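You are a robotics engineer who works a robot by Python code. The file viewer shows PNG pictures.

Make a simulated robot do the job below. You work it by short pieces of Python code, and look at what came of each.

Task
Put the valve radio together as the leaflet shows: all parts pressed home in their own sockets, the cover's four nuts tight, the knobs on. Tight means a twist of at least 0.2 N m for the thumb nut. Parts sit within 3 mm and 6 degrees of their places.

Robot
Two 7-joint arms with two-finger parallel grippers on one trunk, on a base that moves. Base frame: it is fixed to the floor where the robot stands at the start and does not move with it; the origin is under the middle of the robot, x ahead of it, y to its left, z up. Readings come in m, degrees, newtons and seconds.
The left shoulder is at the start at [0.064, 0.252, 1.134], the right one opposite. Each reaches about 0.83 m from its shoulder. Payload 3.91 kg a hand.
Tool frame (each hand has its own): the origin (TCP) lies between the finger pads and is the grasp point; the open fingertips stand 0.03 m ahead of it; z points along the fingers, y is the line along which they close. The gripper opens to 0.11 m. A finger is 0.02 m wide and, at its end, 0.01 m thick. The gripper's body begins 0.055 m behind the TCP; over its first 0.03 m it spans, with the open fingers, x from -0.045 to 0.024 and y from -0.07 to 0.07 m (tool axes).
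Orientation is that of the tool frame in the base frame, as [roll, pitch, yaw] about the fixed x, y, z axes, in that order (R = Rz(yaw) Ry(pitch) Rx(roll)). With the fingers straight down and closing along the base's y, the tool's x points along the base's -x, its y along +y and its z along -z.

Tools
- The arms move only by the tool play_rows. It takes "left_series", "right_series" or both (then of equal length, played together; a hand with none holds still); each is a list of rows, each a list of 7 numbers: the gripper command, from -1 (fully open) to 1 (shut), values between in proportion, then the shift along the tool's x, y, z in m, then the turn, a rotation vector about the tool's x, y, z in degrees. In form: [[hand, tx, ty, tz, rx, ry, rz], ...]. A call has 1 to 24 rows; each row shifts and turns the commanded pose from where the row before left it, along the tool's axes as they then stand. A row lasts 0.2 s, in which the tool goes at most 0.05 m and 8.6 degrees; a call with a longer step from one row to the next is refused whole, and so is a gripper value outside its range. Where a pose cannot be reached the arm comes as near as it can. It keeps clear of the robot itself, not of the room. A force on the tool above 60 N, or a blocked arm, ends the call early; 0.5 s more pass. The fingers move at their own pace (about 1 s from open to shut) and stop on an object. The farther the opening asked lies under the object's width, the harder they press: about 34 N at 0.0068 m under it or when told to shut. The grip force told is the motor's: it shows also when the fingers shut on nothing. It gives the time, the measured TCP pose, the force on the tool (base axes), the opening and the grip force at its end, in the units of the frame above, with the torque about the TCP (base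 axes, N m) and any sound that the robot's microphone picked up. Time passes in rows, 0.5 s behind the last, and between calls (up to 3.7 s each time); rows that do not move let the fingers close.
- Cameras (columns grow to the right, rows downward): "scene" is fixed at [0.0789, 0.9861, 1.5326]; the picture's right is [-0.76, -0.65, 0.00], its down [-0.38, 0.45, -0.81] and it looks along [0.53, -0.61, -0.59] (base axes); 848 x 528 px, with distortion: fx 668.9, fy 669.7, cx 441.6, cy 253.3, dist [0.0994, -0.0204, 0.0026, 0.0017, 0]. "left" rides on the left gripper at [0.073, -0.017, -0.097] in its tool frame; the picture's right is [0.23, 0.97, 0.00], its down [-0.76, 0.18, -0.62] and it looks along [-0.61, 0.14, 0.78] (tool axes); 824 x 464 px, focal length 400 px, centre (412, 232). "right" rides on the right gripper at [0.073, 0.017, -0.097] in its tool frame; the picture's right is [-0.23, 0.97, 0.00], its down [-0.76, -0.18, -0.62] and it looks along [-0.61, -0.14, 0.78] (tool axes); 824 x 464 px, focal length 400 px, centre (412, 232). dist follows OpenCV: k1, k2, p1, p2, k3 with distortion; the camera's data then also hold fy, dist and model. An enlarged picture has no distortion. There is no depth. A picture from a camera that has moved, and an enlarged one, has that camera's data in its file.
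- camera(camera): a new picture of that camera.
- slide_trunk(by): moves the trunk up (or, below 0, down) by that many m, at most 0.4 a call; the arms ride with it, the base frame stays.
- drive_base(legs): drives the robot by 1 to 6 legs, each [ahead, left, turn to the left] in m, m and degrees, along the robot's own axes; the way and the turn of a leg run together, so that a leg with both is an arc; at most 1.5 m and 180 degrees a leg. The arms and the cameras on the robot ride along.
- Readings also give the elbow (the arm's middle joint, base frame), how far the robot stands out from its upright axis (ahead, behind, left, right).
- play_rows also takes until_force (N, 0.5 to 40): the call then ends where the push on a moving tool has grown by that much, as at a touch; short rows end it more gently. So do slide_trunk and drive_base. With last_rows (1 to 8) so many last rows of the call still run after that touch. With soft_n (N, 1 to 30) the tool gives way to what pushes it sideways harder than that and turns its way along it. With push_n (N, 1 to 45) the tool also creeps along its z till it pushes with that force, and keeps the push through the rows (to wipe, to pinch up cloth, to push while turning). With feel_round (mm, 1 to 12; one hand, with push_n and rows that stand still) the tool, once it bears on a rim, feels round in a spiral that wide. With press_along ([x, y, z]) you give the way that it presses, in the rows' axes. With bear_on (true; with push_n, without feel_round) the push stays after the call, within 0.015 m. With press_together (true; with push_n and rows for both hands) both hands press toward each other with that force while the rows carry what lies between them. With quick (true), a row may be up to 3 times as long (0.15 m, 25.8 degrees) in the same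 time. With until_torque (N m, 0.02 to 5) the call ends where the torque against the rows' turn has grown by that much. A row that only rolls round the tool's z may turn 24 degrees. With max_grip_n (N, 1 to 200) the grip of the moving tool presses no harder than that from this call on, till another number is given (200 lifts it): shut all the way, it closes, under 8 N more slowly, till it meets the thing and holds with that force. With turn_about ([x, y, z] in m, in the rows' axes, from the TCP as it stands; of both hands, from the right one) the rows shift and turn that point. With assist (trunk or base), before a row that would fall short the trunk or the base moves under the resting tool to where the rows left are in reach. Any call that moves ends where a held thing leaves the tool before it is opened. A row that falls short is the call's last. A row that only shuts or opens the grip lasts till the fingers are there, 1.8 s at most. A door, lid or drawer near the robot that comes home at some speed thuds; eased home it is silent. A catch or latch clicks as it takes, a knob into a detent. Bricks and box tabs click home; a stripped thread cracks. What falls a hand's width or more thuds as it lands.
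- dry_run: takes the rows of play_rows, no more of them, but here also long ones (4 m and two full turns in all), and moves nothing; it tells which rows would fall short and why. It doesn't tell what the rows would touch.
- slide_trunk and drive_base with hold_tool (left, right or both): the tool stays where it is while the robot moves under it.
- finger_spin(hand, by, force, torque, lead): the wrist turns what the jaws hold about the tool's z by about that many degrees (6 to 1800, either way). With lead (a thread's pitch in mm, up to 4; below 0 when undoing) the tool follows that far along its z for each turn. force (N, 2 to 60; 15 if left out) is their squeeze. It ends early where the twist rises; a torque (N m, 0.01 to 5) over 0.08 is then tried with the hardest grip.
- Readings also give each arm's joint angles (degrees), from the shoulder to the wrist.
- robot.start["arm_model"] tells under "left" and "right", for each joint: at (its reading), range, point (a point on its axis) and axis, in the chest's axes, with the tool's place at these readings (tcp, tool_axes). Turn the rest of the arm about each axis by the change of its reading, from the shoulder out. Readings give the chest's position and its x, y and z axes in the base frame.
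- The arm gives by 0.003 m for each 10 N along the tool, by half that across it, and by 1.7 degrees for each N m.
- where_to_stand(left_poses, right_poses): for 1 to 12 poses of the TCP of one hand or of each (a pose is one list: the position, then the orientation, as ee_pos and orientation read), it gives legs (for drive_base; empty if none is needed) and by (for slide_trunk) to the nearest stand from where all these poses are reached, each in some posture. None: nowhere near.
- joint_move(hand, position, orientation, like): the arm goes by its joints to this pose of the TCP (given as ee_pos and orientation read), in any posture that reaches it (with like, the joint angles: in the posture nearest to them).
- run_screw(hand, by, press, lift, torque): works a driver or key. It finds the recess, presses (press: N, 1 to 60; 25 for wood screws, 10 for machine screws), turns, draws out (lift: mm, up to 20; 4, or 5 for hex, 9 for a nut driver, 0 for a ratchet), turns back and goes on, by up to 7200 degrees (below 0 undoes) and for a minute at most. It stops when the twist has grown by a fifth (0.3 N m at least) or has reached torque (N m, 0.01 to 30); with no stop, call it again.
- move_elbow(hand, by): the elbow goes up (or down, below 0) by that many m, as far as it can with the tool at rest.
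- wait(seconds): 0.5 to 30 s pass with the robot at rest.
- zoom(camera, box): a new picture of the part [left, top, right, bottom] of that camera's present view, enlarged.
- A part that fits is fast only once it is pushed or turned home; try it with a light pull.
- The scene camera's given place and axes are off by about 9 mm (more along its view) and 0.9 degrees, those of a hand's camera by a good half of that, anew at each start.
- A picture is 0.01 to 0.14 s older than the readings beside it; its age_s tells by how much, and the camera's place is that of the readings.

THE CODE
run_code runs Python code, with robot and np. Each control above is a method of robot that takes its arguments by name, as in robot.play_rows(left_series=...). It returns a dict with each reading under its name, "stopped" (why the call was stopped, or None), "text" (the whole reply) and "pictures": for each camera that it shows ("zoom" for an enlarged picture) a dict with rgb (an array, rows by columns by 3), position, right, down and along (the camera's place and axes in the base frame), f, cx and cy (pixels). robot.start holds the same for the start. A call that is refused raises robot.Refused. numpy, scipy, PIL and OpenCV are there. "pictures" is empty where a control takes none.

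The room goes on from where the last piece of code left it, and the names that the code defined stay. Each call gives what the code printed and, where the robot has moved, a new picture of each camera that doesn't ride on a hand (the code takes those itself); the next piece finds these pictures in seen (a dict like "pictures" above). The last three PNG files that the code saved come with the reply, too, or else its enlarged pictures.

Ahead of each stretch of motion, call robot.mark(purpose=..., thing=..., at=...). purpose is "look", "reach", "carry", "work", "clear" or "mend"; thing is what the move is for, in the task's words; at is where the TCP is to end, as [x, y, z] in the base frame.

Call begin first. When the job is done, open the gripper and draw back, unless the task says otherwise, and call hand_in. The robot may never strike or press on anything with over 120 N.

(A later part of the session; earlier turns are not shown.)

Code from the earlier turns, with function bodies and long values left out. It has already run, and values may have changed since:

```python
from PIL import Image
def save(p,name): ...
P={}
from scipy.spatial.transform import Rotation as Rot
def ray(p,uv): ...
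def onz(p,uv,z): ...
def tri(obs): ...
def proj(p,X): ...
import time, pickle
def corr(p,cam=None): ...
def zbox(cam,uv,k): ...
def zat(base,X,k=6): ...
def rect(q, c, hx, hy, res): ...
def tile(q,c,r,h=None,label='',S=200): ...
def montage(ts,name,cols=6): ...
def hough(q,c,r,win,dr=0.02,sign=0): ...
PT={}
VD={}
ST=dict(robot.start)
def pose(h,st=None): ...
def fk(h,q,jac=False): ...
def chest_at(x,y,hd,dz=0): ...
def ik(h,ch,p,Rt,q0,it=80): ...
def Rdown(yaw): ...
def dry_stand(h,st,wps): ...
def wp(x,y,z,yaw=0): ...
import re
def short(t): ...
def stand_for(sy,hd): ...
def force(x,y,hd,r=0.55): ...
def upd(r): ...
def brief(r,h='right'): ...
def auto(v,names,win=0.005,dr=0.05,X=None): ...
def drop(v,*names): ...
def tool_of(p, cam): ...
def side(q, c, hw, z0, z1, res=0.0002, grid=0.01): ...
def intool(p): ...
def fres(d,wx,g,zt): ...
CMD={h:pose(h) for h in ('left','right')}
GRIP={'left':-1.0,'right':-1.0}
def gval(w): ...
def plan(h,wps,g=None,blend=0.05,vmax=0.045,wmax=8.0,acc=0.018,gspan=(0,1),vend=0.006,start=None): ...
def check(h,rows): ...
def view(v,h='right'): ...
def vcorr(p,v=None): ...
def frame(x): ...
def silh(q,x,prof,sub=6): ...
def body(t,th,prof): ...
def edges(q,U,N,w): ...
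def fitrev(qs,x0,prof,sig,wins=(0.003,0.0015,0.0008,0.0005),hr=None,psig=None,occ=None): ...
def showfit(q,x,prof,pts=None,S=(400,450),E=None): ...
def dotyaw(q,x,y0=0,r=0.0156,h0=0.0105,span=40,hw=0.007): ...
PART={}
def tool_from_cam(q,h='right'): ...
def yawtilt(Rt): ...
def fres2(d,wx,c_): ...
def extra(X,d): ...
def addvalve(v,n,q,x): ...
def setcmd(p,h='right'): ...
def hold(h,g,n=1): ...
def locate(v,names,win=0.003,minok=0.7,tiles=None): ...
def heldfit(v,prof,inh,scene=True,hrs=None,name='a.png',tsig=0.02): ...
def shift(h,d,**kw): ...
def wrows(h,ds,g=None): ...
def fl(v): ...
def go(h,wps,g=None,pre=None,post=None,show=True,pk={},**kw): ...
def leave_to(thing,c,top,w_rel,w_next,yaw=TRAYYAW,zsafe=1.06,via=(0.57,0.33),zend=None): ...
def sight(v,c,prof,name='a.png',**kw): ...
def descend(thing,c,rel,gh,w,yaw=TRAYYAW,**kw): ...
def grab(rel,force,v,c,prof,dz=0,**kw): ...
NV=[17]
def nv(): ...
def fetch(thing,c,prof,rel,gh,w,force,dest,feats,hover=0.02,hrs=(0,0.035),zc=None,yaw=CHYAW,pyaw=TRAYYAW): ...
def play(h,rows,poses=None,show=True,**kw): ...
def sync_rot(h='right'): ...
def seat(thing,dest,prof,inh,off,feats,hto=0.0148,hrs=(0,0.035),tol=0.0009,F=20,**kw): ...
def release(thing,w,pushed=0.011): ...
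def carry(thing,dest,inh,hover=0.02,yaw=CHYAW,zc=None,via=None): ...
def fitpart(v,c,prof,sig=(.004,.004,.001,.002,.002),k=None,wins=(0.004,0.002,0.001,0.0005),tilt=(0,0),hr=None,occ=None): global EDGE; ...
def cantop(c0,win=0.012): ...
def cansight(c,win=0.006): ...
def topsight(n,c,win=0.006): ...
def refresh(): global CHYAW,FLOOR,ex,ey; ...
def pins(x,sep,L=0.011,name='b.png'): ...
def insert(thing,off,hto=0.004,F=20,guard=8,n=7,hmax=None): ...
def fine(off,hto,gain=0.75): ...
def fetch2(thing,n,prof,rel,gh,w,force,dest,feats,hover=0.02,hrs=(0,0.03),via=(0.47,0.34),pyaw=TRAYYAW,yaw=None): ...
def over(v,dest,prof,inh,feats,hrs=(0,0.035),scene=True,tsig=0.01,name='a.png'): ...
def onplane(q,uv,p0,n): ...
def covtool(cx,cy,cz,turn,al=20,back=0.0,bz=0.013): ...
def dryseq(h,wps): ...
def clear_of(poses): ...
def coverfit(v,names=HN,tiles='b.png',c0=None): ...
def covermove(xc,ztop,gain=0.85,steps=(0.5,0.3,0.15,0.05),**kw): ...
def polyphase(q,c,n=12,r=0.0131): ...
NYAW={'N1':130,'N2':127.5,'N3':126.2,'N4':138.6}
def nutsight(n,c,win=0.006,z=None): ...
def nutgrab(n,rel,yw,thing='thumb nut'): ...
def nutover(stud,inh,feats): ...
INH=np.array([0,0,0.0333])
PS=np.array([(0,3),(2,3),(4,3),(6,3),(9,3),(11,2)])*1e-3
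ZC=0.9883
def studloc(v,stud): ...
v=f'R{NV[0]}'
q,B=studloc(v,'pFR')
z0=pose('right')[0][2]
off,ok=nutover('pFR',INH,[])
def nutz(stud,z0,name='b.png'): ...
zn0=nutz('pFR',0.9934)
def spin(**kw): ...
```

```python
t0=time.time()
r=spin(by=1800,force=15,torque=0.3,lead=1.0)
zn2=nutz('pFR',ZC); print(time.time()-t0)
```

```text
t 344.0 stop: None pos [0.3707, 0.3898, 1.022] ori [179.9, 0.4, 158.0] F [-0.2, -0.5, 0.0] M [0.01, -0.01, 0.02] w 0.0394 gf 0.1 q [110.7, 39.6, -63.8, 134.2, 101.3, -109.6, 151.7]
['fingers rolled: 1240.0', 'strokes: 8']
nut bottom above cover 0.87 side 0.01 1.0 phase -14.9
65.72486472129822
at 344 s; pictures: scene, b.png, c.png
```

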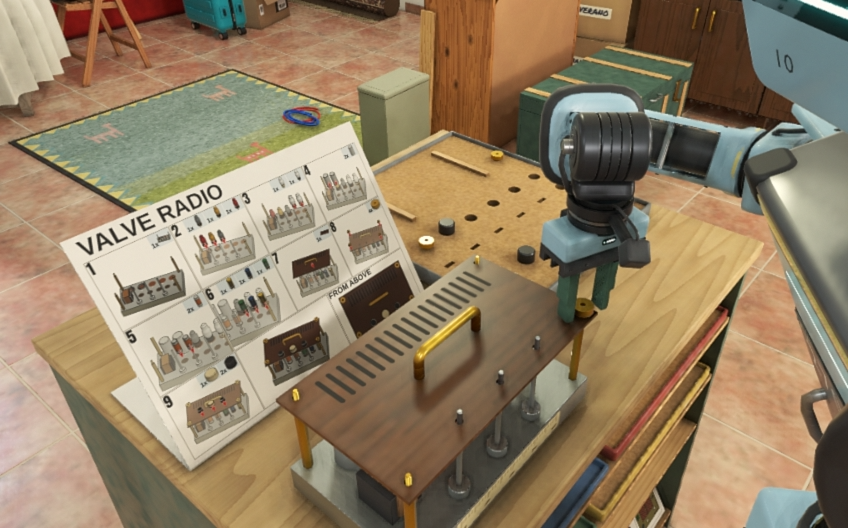

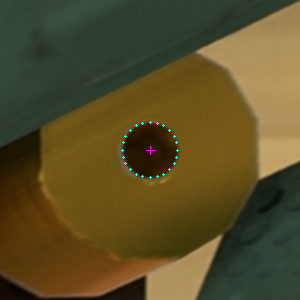

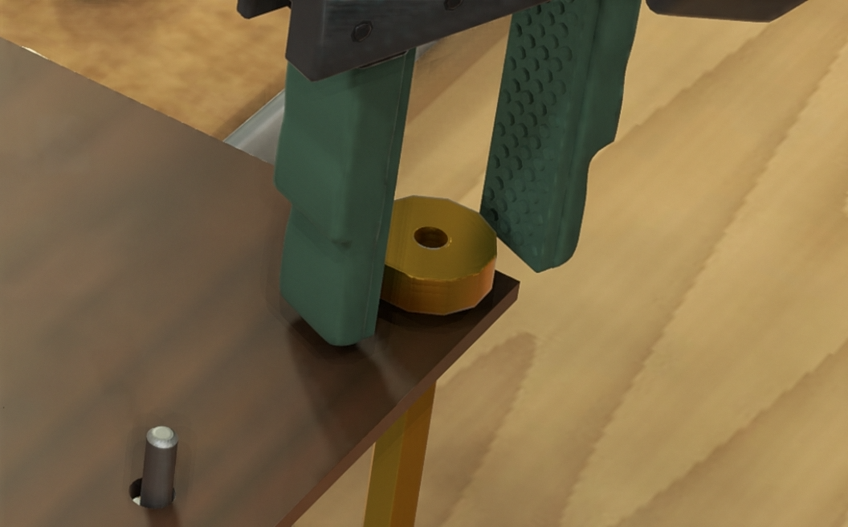

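```python
print(r['text'][-300:], [k for k in r.keys() if not k.startswith(('left','right'))])
r=spin(by=720,force=15,torque=0.3,lead=1.0); print(r['text'][-300:])
zn2=nutz('pFR',ZC)
```

```text
53]
trunk travel left (down, up): [-0.393, 0.121]
robot x, y, heading: [-0.0028, 0.3238, 34.5]
stands out: [0.413, 0.295, 0.623, 0.518]
chest position: [0.0402, 0.3533, 1.1351]
chest axes: [[0.7312, 0.4995, -0.4646], [-0.5641, 0.8257, 0.0], [0.3836, 0.2621, 0.8855]]
fingers rolled: 1240.0
strokes: 8 ['stopped', 'text', 't', 'trunk travel left (down, up)', 'robot x, y, heading', 'stands out', 'chest position', 'chest axes', 'fingers rolled', 'strokes', 'pictures']
t 386.3 stop: the twist at the wrist rose to the torque asked for pos [0.3712, 0.3899, 1.0216] ori [179.8, -0.4, -36.7] F [0.2, 0.6, 0.6] M [-0.01, -0.01, 0.0] w 0.0396 gf 0.0 q [104.0, 36.5, -56.6, 133.9, 99.8, -116.0, -12.5]
['fingers rolled: 194.0', 'strokes: 5', 'stopped: the twist at the wrist rose to the torque asked for']
, heading: [-0.0028, 0.3238, 34.5]
stands out: [0.415, 0.295, 0.623, 0.506]
chest position: [0.0402, 0.3533, 1.1351]
chest axes: [[0.7312, 0.4995, -0.4646], [-0.5641, 0.8257, 0.0], [0.3837, 0.2621, 0.8855]]
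fingers rolled: 194.0
strokes: 5
stopped: the twist at the wrist rose to the torque asked for
nut bottom above cover 0.75 side 0.01 0.9 phase 8.1
at 386 s; pictures: scene, b.png, c.png
```

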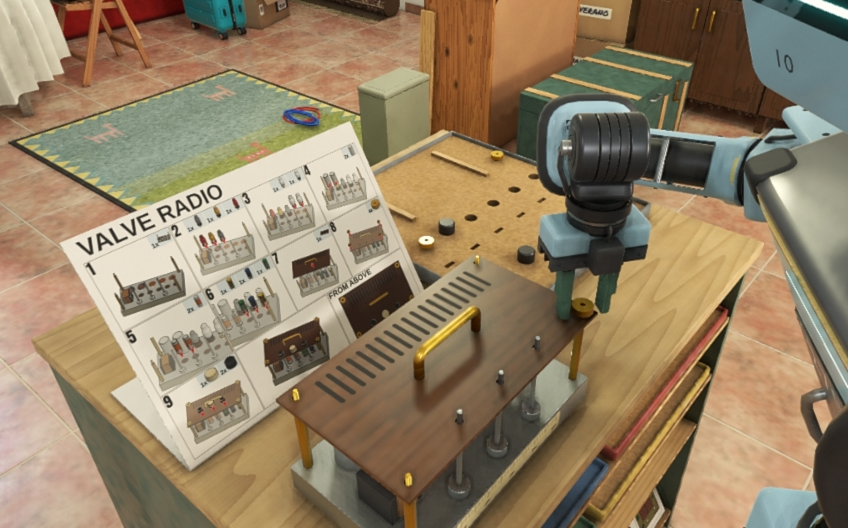

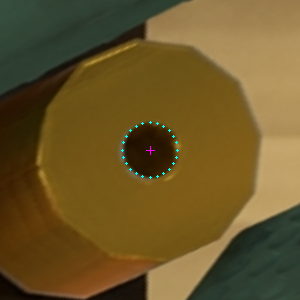

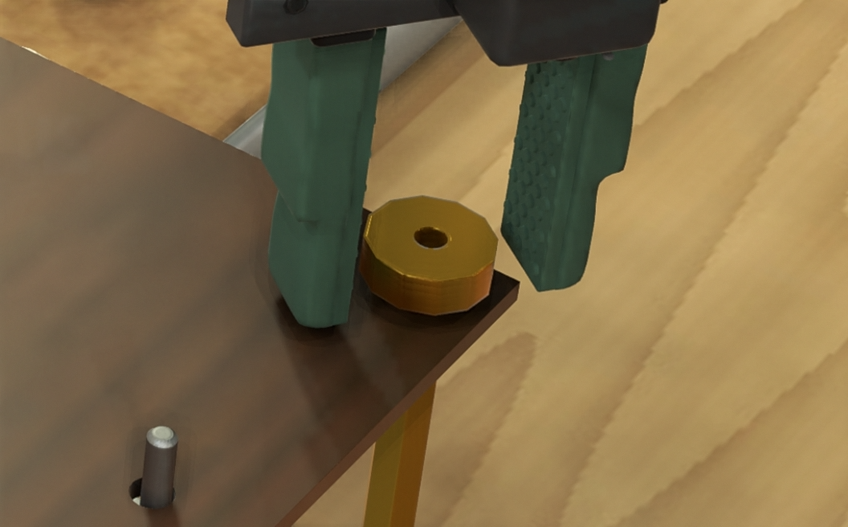

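```python
def tonut(n,via=None,zs=1.055,yw=None):
    p,Rr=CMD['right']; c=PART[n]['c']; yw=NYAW[n] if yw is None else yw
    robot.mark(purpose='reach',thing='thumb nut',at=fl(c+[0,0,0.06]))
    wps=[(np.r_[p[:2],zs],Rr,0.02)]+([via] if via else [])+[wp(c[0],c[1],0.99,yw)+(0.04,),wp(c[0],c[1],c[2]+0.0133+0.048,yw)]
    go('right',wps,g=gval(0.042)); return nutsight(n,c)
rel,ok,Rt=tonut('N1',via=wp(0.52,0.29,1.05,135)+(0.08,)); assert ok>0.6 and np.hypot(*rel[:2])<0.006
inh=nutgrab('N1',rel,NYAW['N1'])
```

```text
t 389.5 stop: None pos [0.6325, 0.263, 0.9216] ori [180.0, 0.2, -50.7] F [0.8, -0.4, -0.2] M [0.0, -0.03, 0.02] w 0.0414 gf 0.1 q [104.7, 68.2, -78.6, 101.5, 85.8, -91.0, -62.3]
   meas-cmd [-0.2  0.6  1.6] [ 0.15  0.13 -0.7 ]
nut [0.6333 0.2624 0.872 ] 13.32 0.6 hole 3.39 1.0 [-0.02 -0.01  0.  ] rel [  0.1   0.6 -49.6] [  0.27   0.09 129.51] phase -5.2
t 390.7 stop: None pos [0.632, 0.2633, 0.891] ori [179.8, -0.1, -50.0] F [-0.8, -0.5, -0.6] M [0.02, 0.02, 0.01] w 0.0353 gf 0.1 q [101.5, 67.8, -79.6, 101.0, 83.6, -87.5, -62.8]
   meas-cmd [-0.7  0.9 -1.2] [-0.21  0.09 -0.  ]
nut [0.6328 0.2647 0.872 ] 13.41 0.49 hole 3.4 1.0 [-0.03 -0.01  0.  ] rel [ -0.1   1.2 -20.4] [ -0.1    0.18 130.09] phase -5.3
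t 391.5 stop: None pos [0.632, 0.2639, 0.8904] ori [179.9, -0.1, -50.1] F [0.6, 0.0, 0.4] M [-0.01, -0.01, -0.01] w 0.0247 gf 22.7 q [101.5, 67.7, -79.5, 100.9, 83.6, -87.5, -62.7]
   meas-cmd [-0.6  0.3 -1.8] [-0.09 -0.01 -0.1 ]
nut [0.6342 0.2641 0.872 ] 13.19 0.49 hole 3.36 1.0 [-0.08 -0.09  0.  ] rel [  0.9  -0.7 -18.8] [ -0.1    0.3  129.96] phase -5.3
in hand [ 0.98 -0.37 32.1 ]
at 392 s; pictures: scene, b.png, a.png
```

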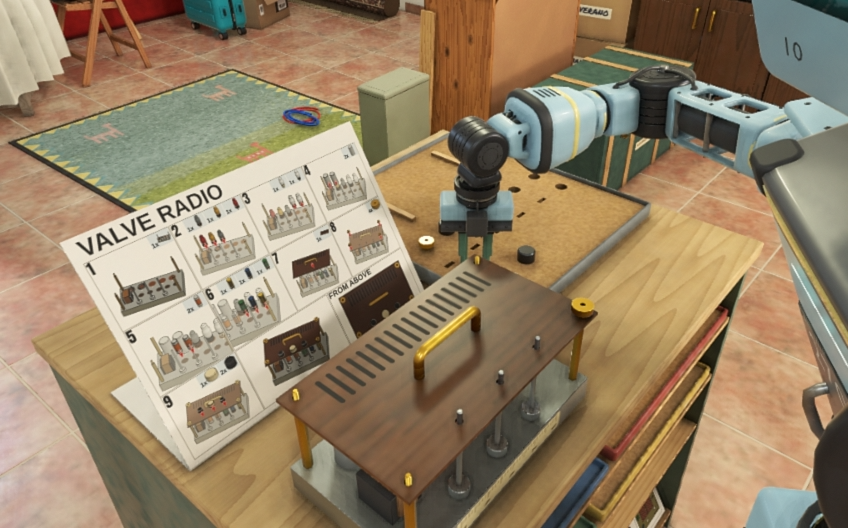

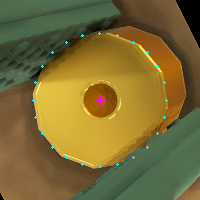

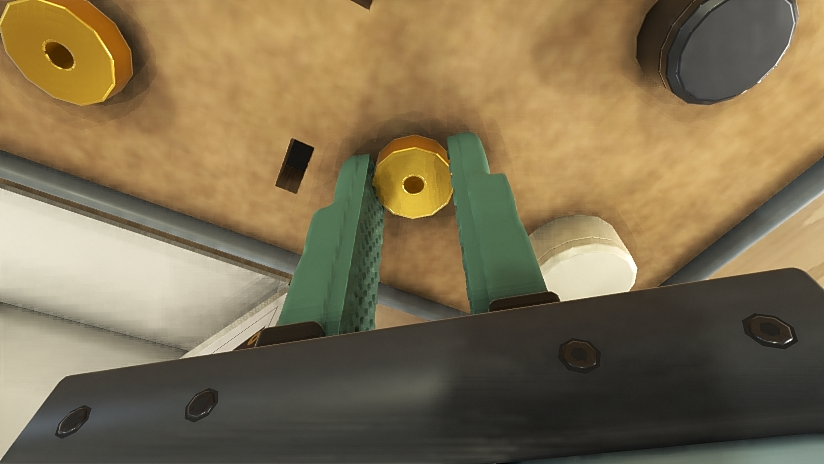

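```python
def nutover(stud,inh,feats=()):
    v=nv(); p=view(v); pv=corr(p); pt,Rt=tool_from_cam(pv); dpt=(pose('right')[0]-pt)/2; VD[v]=np.r_[dpt,0,0,0]; tl=[]
    if feats: locate(v,feats,minok=0.85,win=0.002,tiles=tl)
    pv=vcorr(p,v); pt,Rt=tool_from_cam(pv); X=pt+Rt.apply(inh)+[0,0,0.0133]
    q=vcorr(zbox('right',proj(pv,X)[0],3.3),v); c1,r1,ok=hough(q,X,0.0132,0.003,0.03); h1,rh1,ok1=hough(q,c1,0.00337,0.0008,0.06)
    qs=corr(zat(P['S0'],X-[0,0,0.008],6)); h2,rh2,ok2=hough(qs,h1,0.00337,0.002,0.08)
    Xn,e=tri([(q,proj(q,h1)[0]),(qs,proj(qs,h2)[0])]); zr=q['position'][2]-(q['position'][2]-X[2])*0.01322/r1
    z_=0.6*Xn[2]+0.4*zr; Xs=onz(qs,proj(qs,h2)[0],z_)
    off=Xs-[0,0,0.0133]-PT[stud]; print('nut off',(off*1e3).round(2),'tri',((Xn-[0,0,0.0133]-PT[stud])*1e3).round(2),'gap',(e*1e3).round(2),'z by radius',round((zr-Xn[2])*1e3,2),round(ok1,2),round(ok2,2),'in hand',(Rt.inv().apply(Xn-[0,0,0.0133]-pt)*1e3).round(2),yawtilt(Rt).round(2))
    montage([tile(q,h1,rh1,h=0.016),tile(qs,h2,rh2,h=0.016)]+tl,'b.png'); save(p,'a.png'); save(qs,'c.png'); setcmd(pt); return off,ok2
INH=np.array([0.0005,0,0.0326])
carry('thumb nut',PT['pBR'],INH,hover=0.005,yaw=140,via=(0.59,0.31),zc=1.06)
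off,ok=nutover('pBR',INH)
```

```text
t 394.8 stop: None pos [0.5305, 0.3933, 1.0383] ori [-180.0, -0.2, -40.1] F [0.0, -0.5, -1.0] M [0.02, 0.0, -0.03] w 0.0245 gf 22.4 q [121.1, 49.7, -78.6, 108.7, 97.0, -102.9, -45.6]
   meas-cmd [-0.3  1.4  1.3] [-0.13 -0.15 -0.1 ]
nut off [0.81 1.03 5.53] tri [0.89 1.15 5.56] gap [0.14 0.14] z by radius -0.09 0.99 1.0 in hand [ 0.84 -0.16 32.25] [ -0.36  -0.18 140.07]
at 395 s; pictures: scene, b.png, a.png, c.png
```

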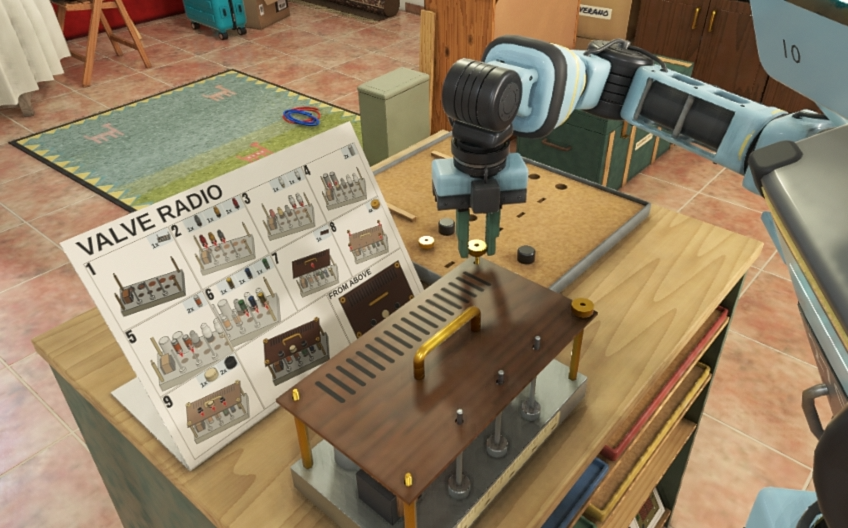

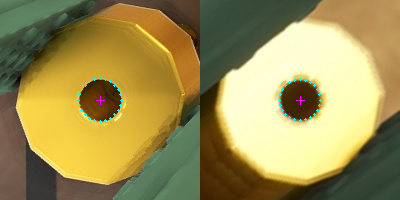

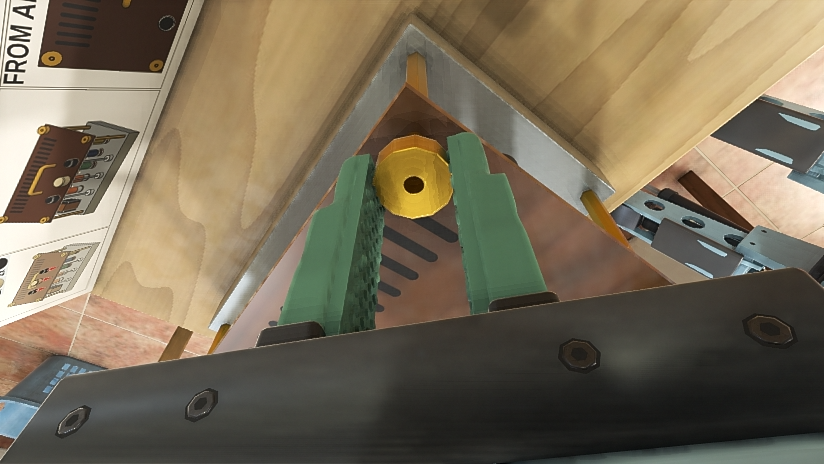

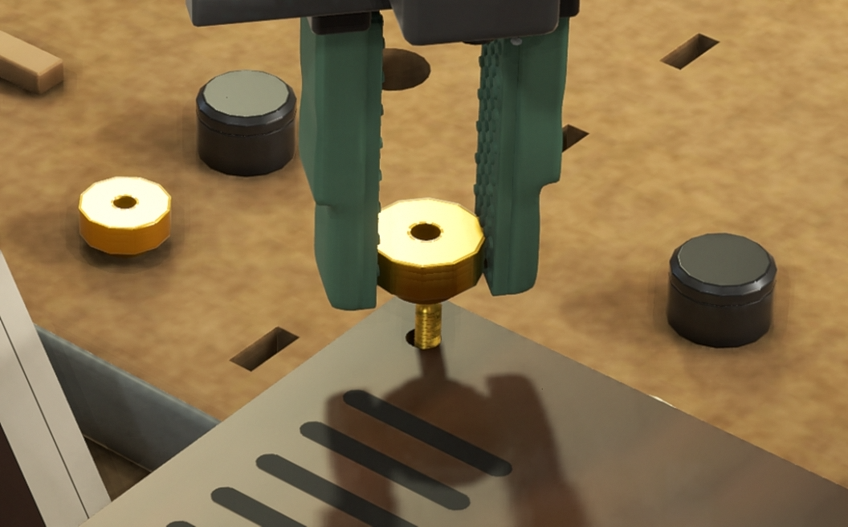

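```python
def nutset(stud,off):
    robot.mark(purpose='work',thing='thumb nut',at=fl(np.r_[PT[stud][:2],ZC+0.0333]))
    n=int(np.ceil((off[2]+0.0095)/0.0015))
    r=play('right',wrows('right',[[-off[0]*0.9,-off[1]*0.9,-0.0005]]+[[0,0,-0.0015]]*n),until_force=4)
    return nutz(stud,pose('right')[0][2]-INH[2])
def nutspin(stud):
    for i in range(3):
        r=spin(by=1800,force=28,torque=0.3,lead=1.0); zn=nutz(stud,pose('right')[0][2]-INH[2])
        if r['stopped']: break
    return zn
zn=nutset('pBR',off); assert zn-ZC<0.0062
zn=nutspin('pBR')
```

```text
t 397.2 stop: stopped in row 10 (right hand): the force on the tool changed by as much as was asked; the commanded pose now lies on the row's line, as far along as the tool got pos [0.5299, 0.3924, 1.0255] ori [-179.6, -0.2, -40.0] F [1.7, 1.8, 1.8] M [0.07, 0.02, 0.01] w 0.0245 gf 22.5 q [119.8, 50.3, -78.8, 109.8, 95.8, -101.7, -45.4]
   meas-cmd [-0.5  0.2  5.3] [ 0.21 -0.37  0.03]
   TXT ["stopped in row 10 (right hand): the force on the tool changed by as much as was asked; the commanded pose now lies on the row's line, as far along as the tool got"]
nut bottom above cover 4.76 side 0.13 1.0 phase 5.1
t 463.7 stop: None pos [0.532, 0.3914, 1.0246] ori [-179.8, 0.2, 119.2] F [-0.1, -0.6, 0.5] M [0.0, -0.01, -0.02] w 0.0384 gf 0.0 q [102.3, 45.5, -56.2, 109.4, 87.4, -115.4, 155.3]
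['fingers rolled: 1280.0', 'strokes: 8']
nut bottom above cover 1.19 side 0.18 1.0 phase 14.3
t 495.2 stop: it turns too hard, or the strokes slip, at about 0.28 N m pos [0.5304, 0.391, 1.0231] ori [-180.0, -0.1, -79.3] F [-0.5, -0.1, 0.8] M [-0.01, -0.01, -0.01] w 0.0384 gf 0.1 q [100.9, 44.9, -54.5, 109.6, 86.5, -116.3, -6.1]
['fingers rolled: 173.0', 'strokes: 4', 'stopped: it turns too hard, or the strokes slip, at about 0.28 N m']
nut bottom above cover 0.74 side 0.15 0.99 phase -4.0
at 495 s; pictures: scene, b.png, c.png
```

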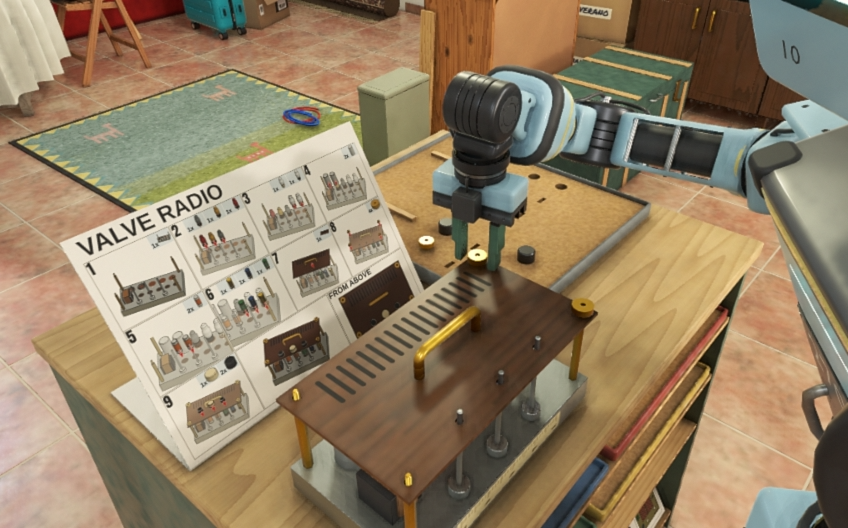

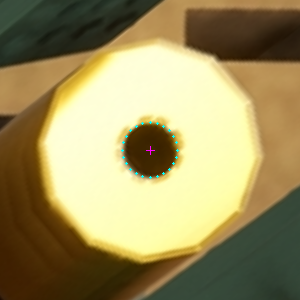

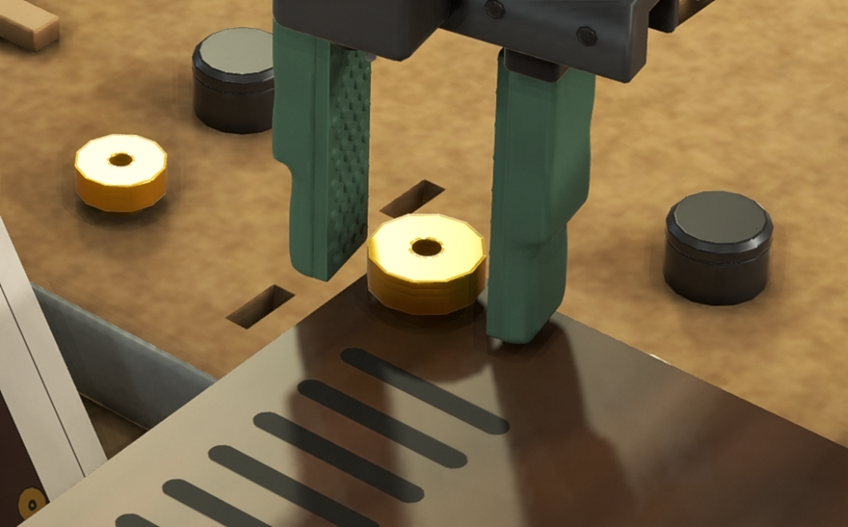

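```python
BASE=np.array([-0.0028,0.3238,0])
def unturn(wps,dl):
    Rz=Rot.from_euler('z',-dl,degrees=True); return [(BASE+Rz.apply(np.array(w[0])-BASE),Rz*w[1]) for w in wps]
def nuttool(b,yaw,al,back=0.0):   # b: nut bottom; the tool leans by al toward its far side
    Rt=Rot.from_euler('z',yaw,degrees=True)*Rot.from_euler('y',-al,degrees=True)*Rdown(0)
    return (np.array(b)+[0,0,0.0088]-Rt.apply([0,0,0.0255+back]),Rt)
c3=PART['N3']['c']; p,Rr=CMD['right']; pB=PT['pBL']; pF=PT['pFL']
def seqs(al):
    s1=[(np.r_[p[:2],1.055],Rr),wp(0.62,0.22,1.04,50),nuttool(c3,-23.8,al,0.09),nuttool(c3,-23.8,al),nuttool(c3+[-0.01,0,0.05],-23.8,al),nuttool([0.70,0.12,1.03],-20,al)]
    s2=[nuttool([0.56,0.42,1.045],-10,al),nuttool(pB+[0,0,0.04],0,al),nuttool(pB-[0,0,0.006],0,al),wp(*pB[:2],1.026,30),wp(*pB[:2],1.022,-60),wp(*pB[:2],1.022,60),wp(*pB[:2],1.075,120),wp(0.58,0.38,1.07,127),wp(0.734,0.269,0.99,127),wp(0.734,0.269,0.89,127),wp(0.7,0.28,1.04,127),wp(*pF[:2],1.075,127),wp(*pF[:2],1.022,127),wp(*pF[:2],1.022,0),wp(*pF[:2],1.075,0),wp(0.582,0.189,1.05,0),wp(0.582,0.189,0.89,0),wp(0.5,0.3,1.06,0),wp(0.379,0.476,1.07,0)]
    return s1,s2
for al in (14,17):
  s1,s2=seqs(al); print(al,'now',short(dryseq('right',s1)))
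  for dl in (8,11,15,20):
    print('  ',dl,'turn first:',short(dryseq('right',[s1[0]]+unturn(s1[1:],dl))),'| rest:',short(dryseq('right',[s1[0]]+unturn(s2,dl))))
```

```text
14 now every row is in reach
   8 turn first: every row is in reach | rest: every row is in reach
   11 turn first: every row is in reach | rest: every row is in reach
   15 turn first: every row is in reach | rest: every row is in reach
   20 turn first: every row is in reach | rest: every row is in reach
17 now every row is in reach
   8 turn first: every row is in reach | rest: every row is in reach
   11 turn first: every row is in reach | rest: every row is in reach
   15 turn first: every row is in reach | rest: every row is in reach
   20 turn first: every row is in reach | rest: every row is in reach
at 495 s; pictures: scene
```

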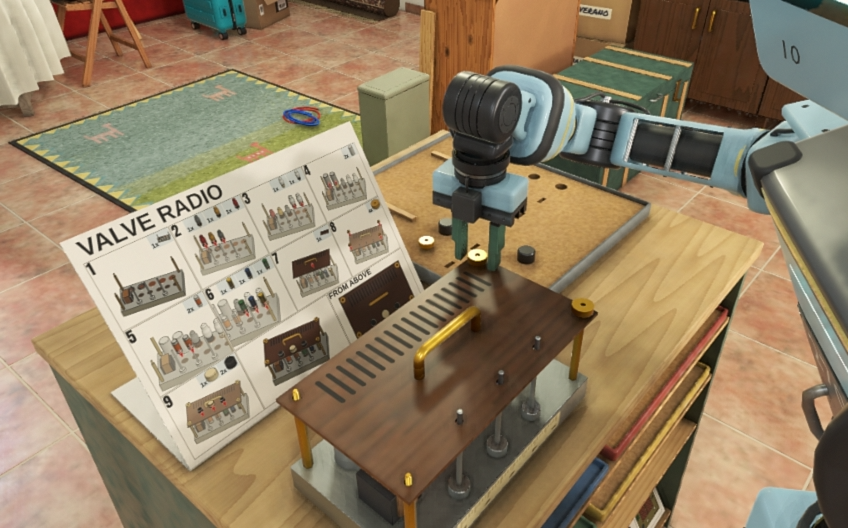

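```python
AN=15; YN=-23.8
pre=nuttool(c3,YN,AN,0.028)
robot.mark(purpose='reach',thing='thumb nut',at=fl(pre[0]))
r=go('right',[(np.r_[p[:2],1.055],Rr,0.02),wp(0.63,0.22,1.035,50)+(0.12,),nuttool(c3,YN,AN,0.075)+(0.04,),pre],g=gval(0.042),vend=0.004)
rel,ok,Rt=nutsight('N3',c3)
```

```text
t 499.7 stop: None pos [0.8203, -0.0627, 0.92] ori [180.0, 15.2, 156.3] F [-0.4, 0.0, -0.8] M [-0.02, 0.01, -0.02] w 0.0414 gf 0.1 q [103.6, 74.9, -75.9, 46.2, 79.3, -75.1, 30.1]
   meas-cmd [-1.1  1.   0.8] [-0.08 -0.18  0.1 ]
nut [ 0.8359 -0.0685  0.872 ] 13.29 0.58 hole 3.37 0.91 [ 0.07 -0.01  0.  ] rel [ 14.9  -6.3 -47.3] [ -3.05 -14.89 -23.45] phase -8.9
at 500 s; pictures: scene, b.png, a.png
```

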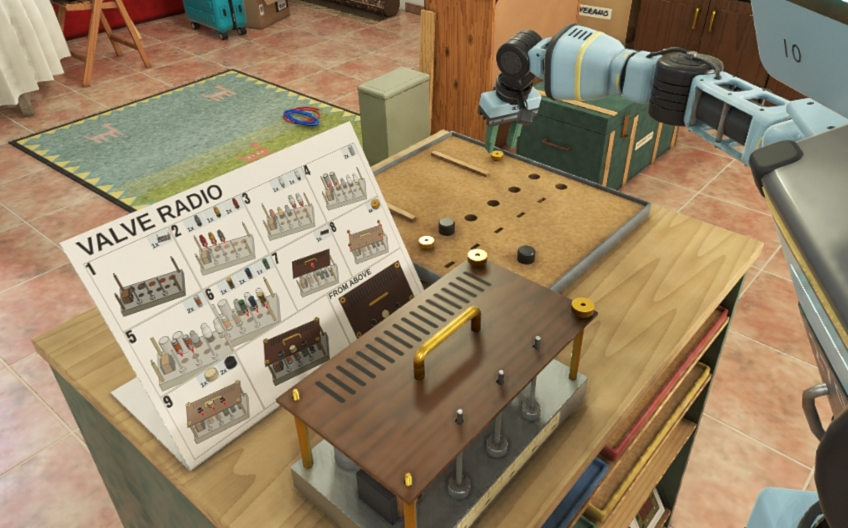

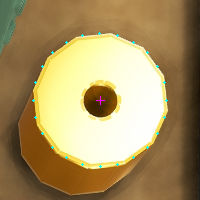

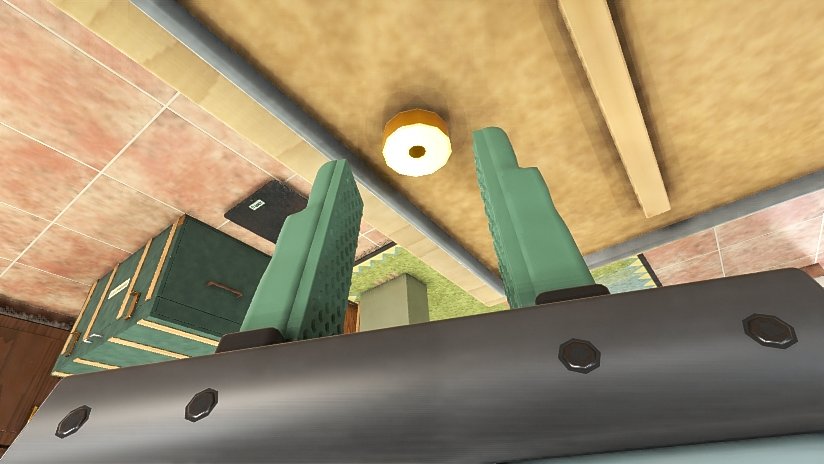

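```python
v=f'R{NV[0]}'; q=corr(zbox('right',(370,190),2.5)); Image.fromarray(rect(q,np.array([0.835,-0.085,0.859]),0.04,0.04,0.0001)).save('a.png')
qs=corr(zat(P['S0'],np.array([0.835,-0.085,0.859]),6)); Image.fromarray(rect(qs,np.array([0.835,-0.085,0.859]),0.04,0.04,0.0001)).save('b.png')
```

```text
at 500 s; pictures: a.png, b.png
```

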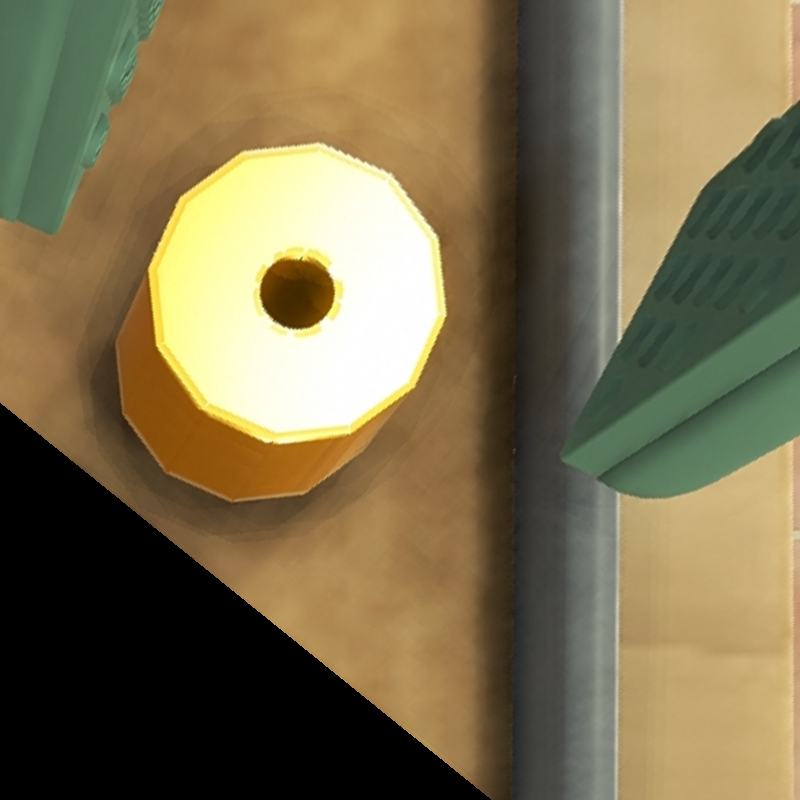

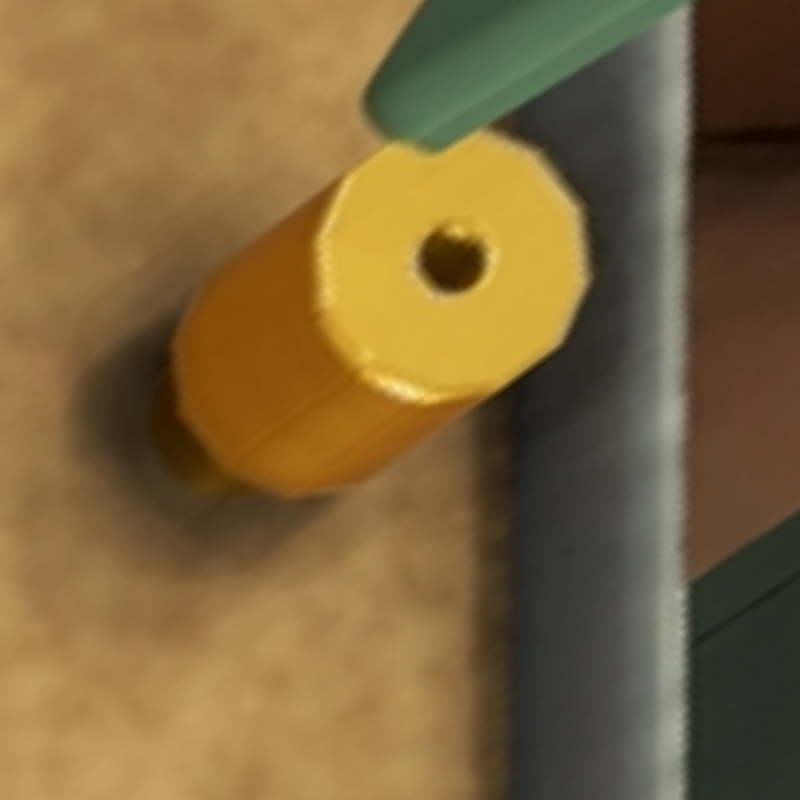

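```python
AN=18; YN=-53.8
setcmd(c3-rel); gp=nuttool(c3+[0,0,0.0008],YN,AN)
print(short(dryseq('right',[nuttool(c3,YN,AN,0.018),gp,nuttool(c3+[-0.005,0,0.05],YN,AN)])))
robot.mark(purpose='reach',thing='thumb nut',at=fl(gp[0]))
r=go('right',[nuttool(c3,YN,AN,0.017)+(0.004,),gp],g=gval(0.034),vmax=0.03,acc=0.012,vend=0.003)
rel,ok,Rt=nutsight('N3',c3,win=0.004); hc=Rt.inv().apply(rel+[0,0,0.0088]); print('head centre in tool',hc*1e3)
```

```text
every row is in reach
t 501.8 stop: None pos [0.8316, -0.0637, 0.8927] ori [180.0, 18.1, 125.9] F [-0.1, 0.2, 0.2] M [-0.01, -0.01, 0.0] w 0.0349 gf 0.1 q [102.0, 66.8, -75.9, 36.1, 70.8, -75.8, 59.7]
   meas-cmd [ 2.2 -0.8  0.1] [-0.08 -0.06 -0.3 ]
nut [ 0.8355 -0.0696  0.872 ] 13.47 0.46 hole 3.4 1.0 [ 0.14 -0.14  0.  ] rel [  4.2  -6.1 -20.4] [ -8.51 -16.61 -53.49] phase -9.0
head centre in tool [ 0.6252 -0.1235 25.9374]
at 502 s; pictures: scene, b.png, a.png
```

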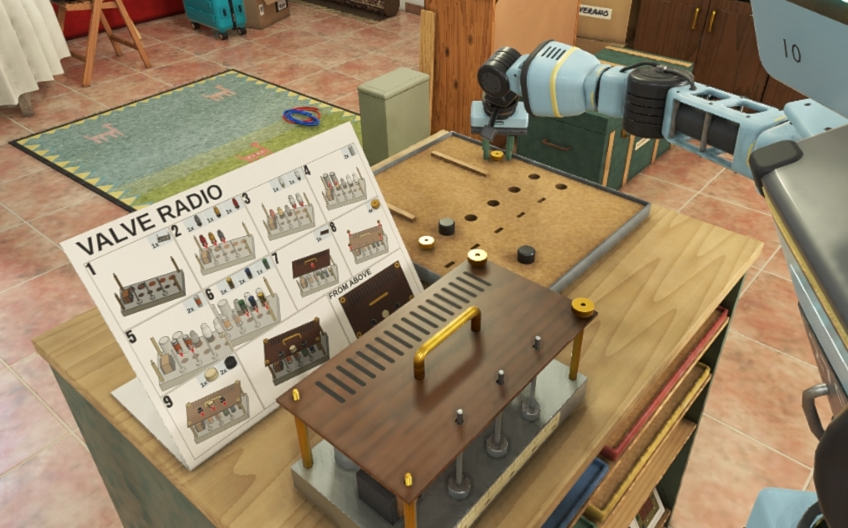

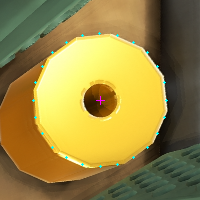

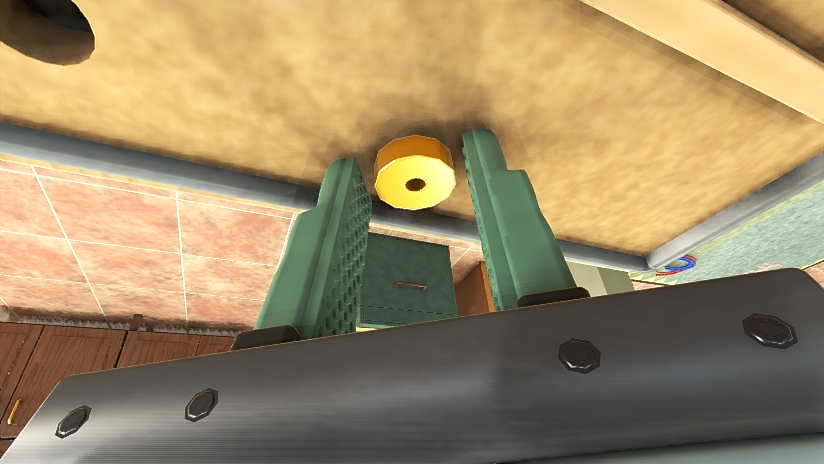

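```python
r=play('right',hold('right',1,1),max_grip_n=25)
rel,ok,Rt=nutsight('N3',c3,win=0.003); INH=Rt.inv().apply(rel); print('in hand',INH*1e3); assert ST['right_finger_force']>10 and ST['right_gripper_width']>0.02
setcmd(c3-rel)
robot.mark(purpose='carry',thing='thumb nut',at=fl(nuttool(pB,-15,AN)[0]))
r=go('right',[nuttool(c3+[-0.004,0.004,0.06],YN,AN)+(0.035,),nuttool([0.60,0.21,1.05],-35,AN)],acc=0.012,vend=0.008)
r=upd(robot.drive_base(legs=[[0,0,13]])); brief(r); print(r['robot x, y, heading'],r['left_ee_pos']); CMD['right']=pose('right'); CMD['left']=pose('left'); STAND=2
v=nv(); save(view(v),'a.png')
```

```text
t 502.9 stop: None pos [0.8305, -0.0653, 0.891] ori [180.0, 18.1, 125.9] F [0.1, 0.2, -0.8] M [0.0, 0.0, 0.01] w 0.0248 gf 20.0 q [101.8, 66.8, -75.9, 36.1, 70.8, -75.8, 59.7]
   meas-cmd [ 1.1 -2.4 -1.6] [-0.06 -0.04 -0.22]
nut [ 0.8352 -0.07    0.872 ] 13.5 0.4 hole 3.41 1.0 [ 0.26 -0.06  0.  ] rel [  3.8  -6.1 -19.4] [ -8.54 -16.62 -53.53] phase -8.8
in hand [ 3.277  -0.5043 33.3305]
t 506.1 stop: None pos [0.5931, 0.2144, 1.084] ori [180.0, 18.1, 145.0] F [0.5, -0.4, -0.5] M [0.02, -0.01, 0.02] w 0.0248 gf 21.2 q [122.8, 72.8, -73.2, 117.4, 84.3, -115.9, 109.2]
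   meas-cmd [-0.4 -0.1  0.9] [-0.06 -0.08  0.  ]
t 507.4 stop: None pos [0.6039, 0.3513, 1.0826] ori [179.9, 18.0, 158.0] F [0.9, 1.0, -0.6] M [0.01, -0.02, -0.01] w 0.0248 gf 20.9 q [122.7, 72.9, -73.2, 117.3, 84.3, -115.9, 109.2]
[0.0002, 0.324, 47.4] [-0.0512, 0.8065, 1.2015]
at 507 s; pictures: scene, b.png, a.png
```

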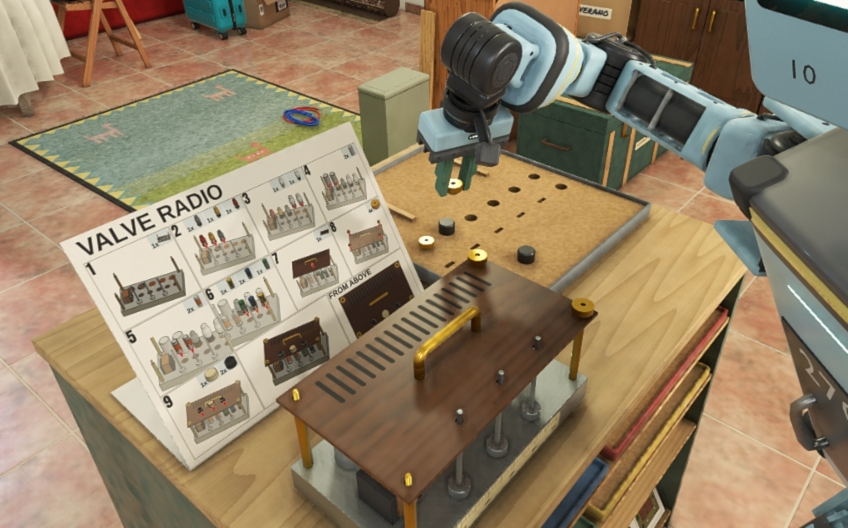

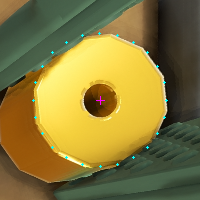

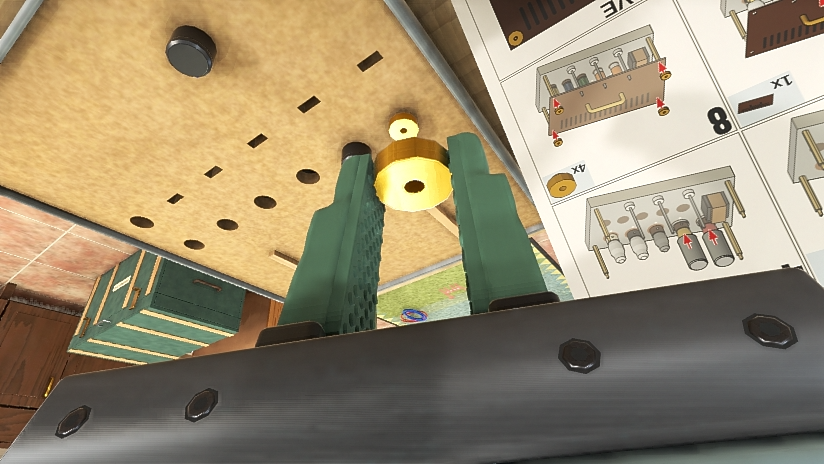

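```python
INH=np.array([0.003,0,0.0329])
def nutpose(b,yaw,al):
    Rt=Rot.from_euler('z',yaw,degrees=True)*Rot.from_euler('y',-al,degrees=True)*Rdown(0); return (np.array(b)-Rt.apply(INH),Rt)
for YP in (-43,-35,-25):
    t=dryseq('right',[nutpose([0.55,0.55,1.05],YP,AN),nutpose(pB+[0,0,0.04],YP,AN),nutpose(pB-[0,0,0.008],YP,AN)]); print(YP,short(t))
    if 'every row' in t: break
g=GRIP['right']; Rt=nutpose(pB,YP,AN)[1]; dn=lambda s_:[g]+fl(Rt.inv().apply([0,0,-s_]))+[0,0,0]
r=go('right',[nutpose([0.555,0.55,1.05],YP,AN)+(0.1,),nutpose(pB+[0,0,0.042],YP,AN)+(0.03,),nutpose(pB+[0,0,0.010],YP,AN)],acc=0.012,vend=0.005,post=[dn(0.002),dn(0.001)])
off,ok=nutover('pBL',INH)
```

```text
-43 every row is in reach
t 510.6 stop: None pos [0.5255, 0.7068, 1.0384] ori [-180.0, 17.8, 136.9] F [-0.1, 0.4, -1.0] M [-0.02, -0.01, 0.01] w 0.0248 gf 20.5 q [133.2, 5.0, -107.8, 49.2, 99.3, -100.3, 130.7]
   meas-cmd [ 0.7  0.2 -0.3] [ 0.14  0.15 -0.1 ]
nut off [-0.22  1.84  8.34] tri [-1.21  2.41  9.12] gap [0.25 0.25] z by radius -1.94 1.0 0.96 in hand [ 5.27  0.04 29.67] [ -6.72 -16.97 -42.66]
at 511 s; pictures: scene, b.png, a.png, c.png
```

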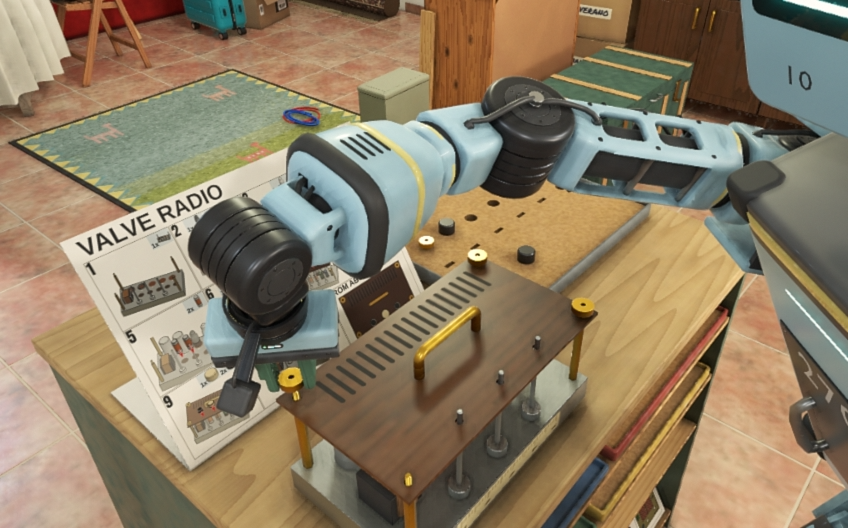

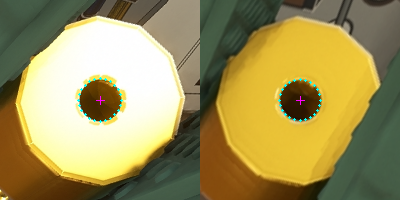

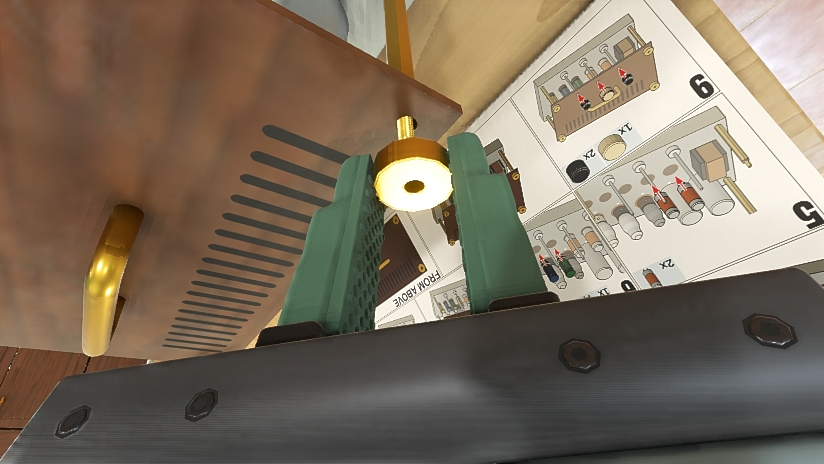

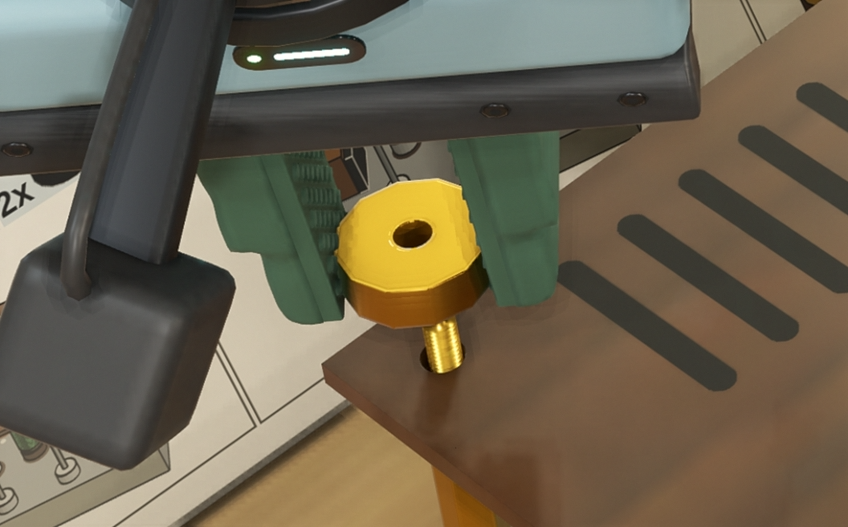

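```python
pm,Rm=pose('right'); v=f'R{NV[0]}'; pt,Rt=tool_from_cam(corr(P[v])); zb=((pm+pt)/2+Rt.apply(INH))[2]-PT['pBL'][2]; print(zb,(pt-pm)*1e3)
z_=(zb+0.00718)/2; o_=corr(P['S0'])['position']; Xn=PT['pBL']+off+[0,0,0.0133]; Xn=o_+(Xn-o_)*(PT['pBL'][2]+z_+0.0133-o_[2])/(Xn[2]-o_[2]); off=Xn-[0,0,0.0133]-PT['pBL']; print(off*1e3)
def nutset(stud,off):
    robot.mark(purpose='work',thing='thumb nut',at=fl(CMD['right'][0]-off-[0,0,0.006]))
    n=int(np.ceil((off[2]+0.0095)/0.0015))
    r=play('right',wrows('right',[[-off[0]*0.9,-off[1]*0.9,-0.0005]]+[[0,0,-0.0015]]*n),until_force=4)
    pm,Rm=pose('right'); return nutz(stud,(pm+Rm.apply(INH))[2])
zn=nutset('pBL',off)
```

```text
0.006736415554058128 [ 0.9091 -0.0217  0.0172]
[0.985  1.0981 6.9582]
t 513.3 stop: stopped in row 11 (right hand): the force on the tool changed by as much as was asked; the commanded pose now lies on the row's line, as far along as the tool got pos [0.5245, 0.7057, 1.026] ori [179.9, 18.0, 137.0] F [2.6, 1.8, -3.4] M [0.03, -0.1, -0.02] w 0.0248 gf 20.7 q [132.3, 5.9, -107.8, 51.4, 98.5, -99.3, 132.2]
   meas-cmd [-0.6 -0.1  4.6] [ 0.04 -0.1   0.06]
   TXT ["stopped in row 11 (right hand): the force on the tool changed by as much as was asked; the commanded pose now lies on the row's line, as far along as the tool got"]
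nut bottom above cover 4.69 side 0.13 0.96 phase 2.2
at 513 s; pictures: scene, b.png, c.png
```

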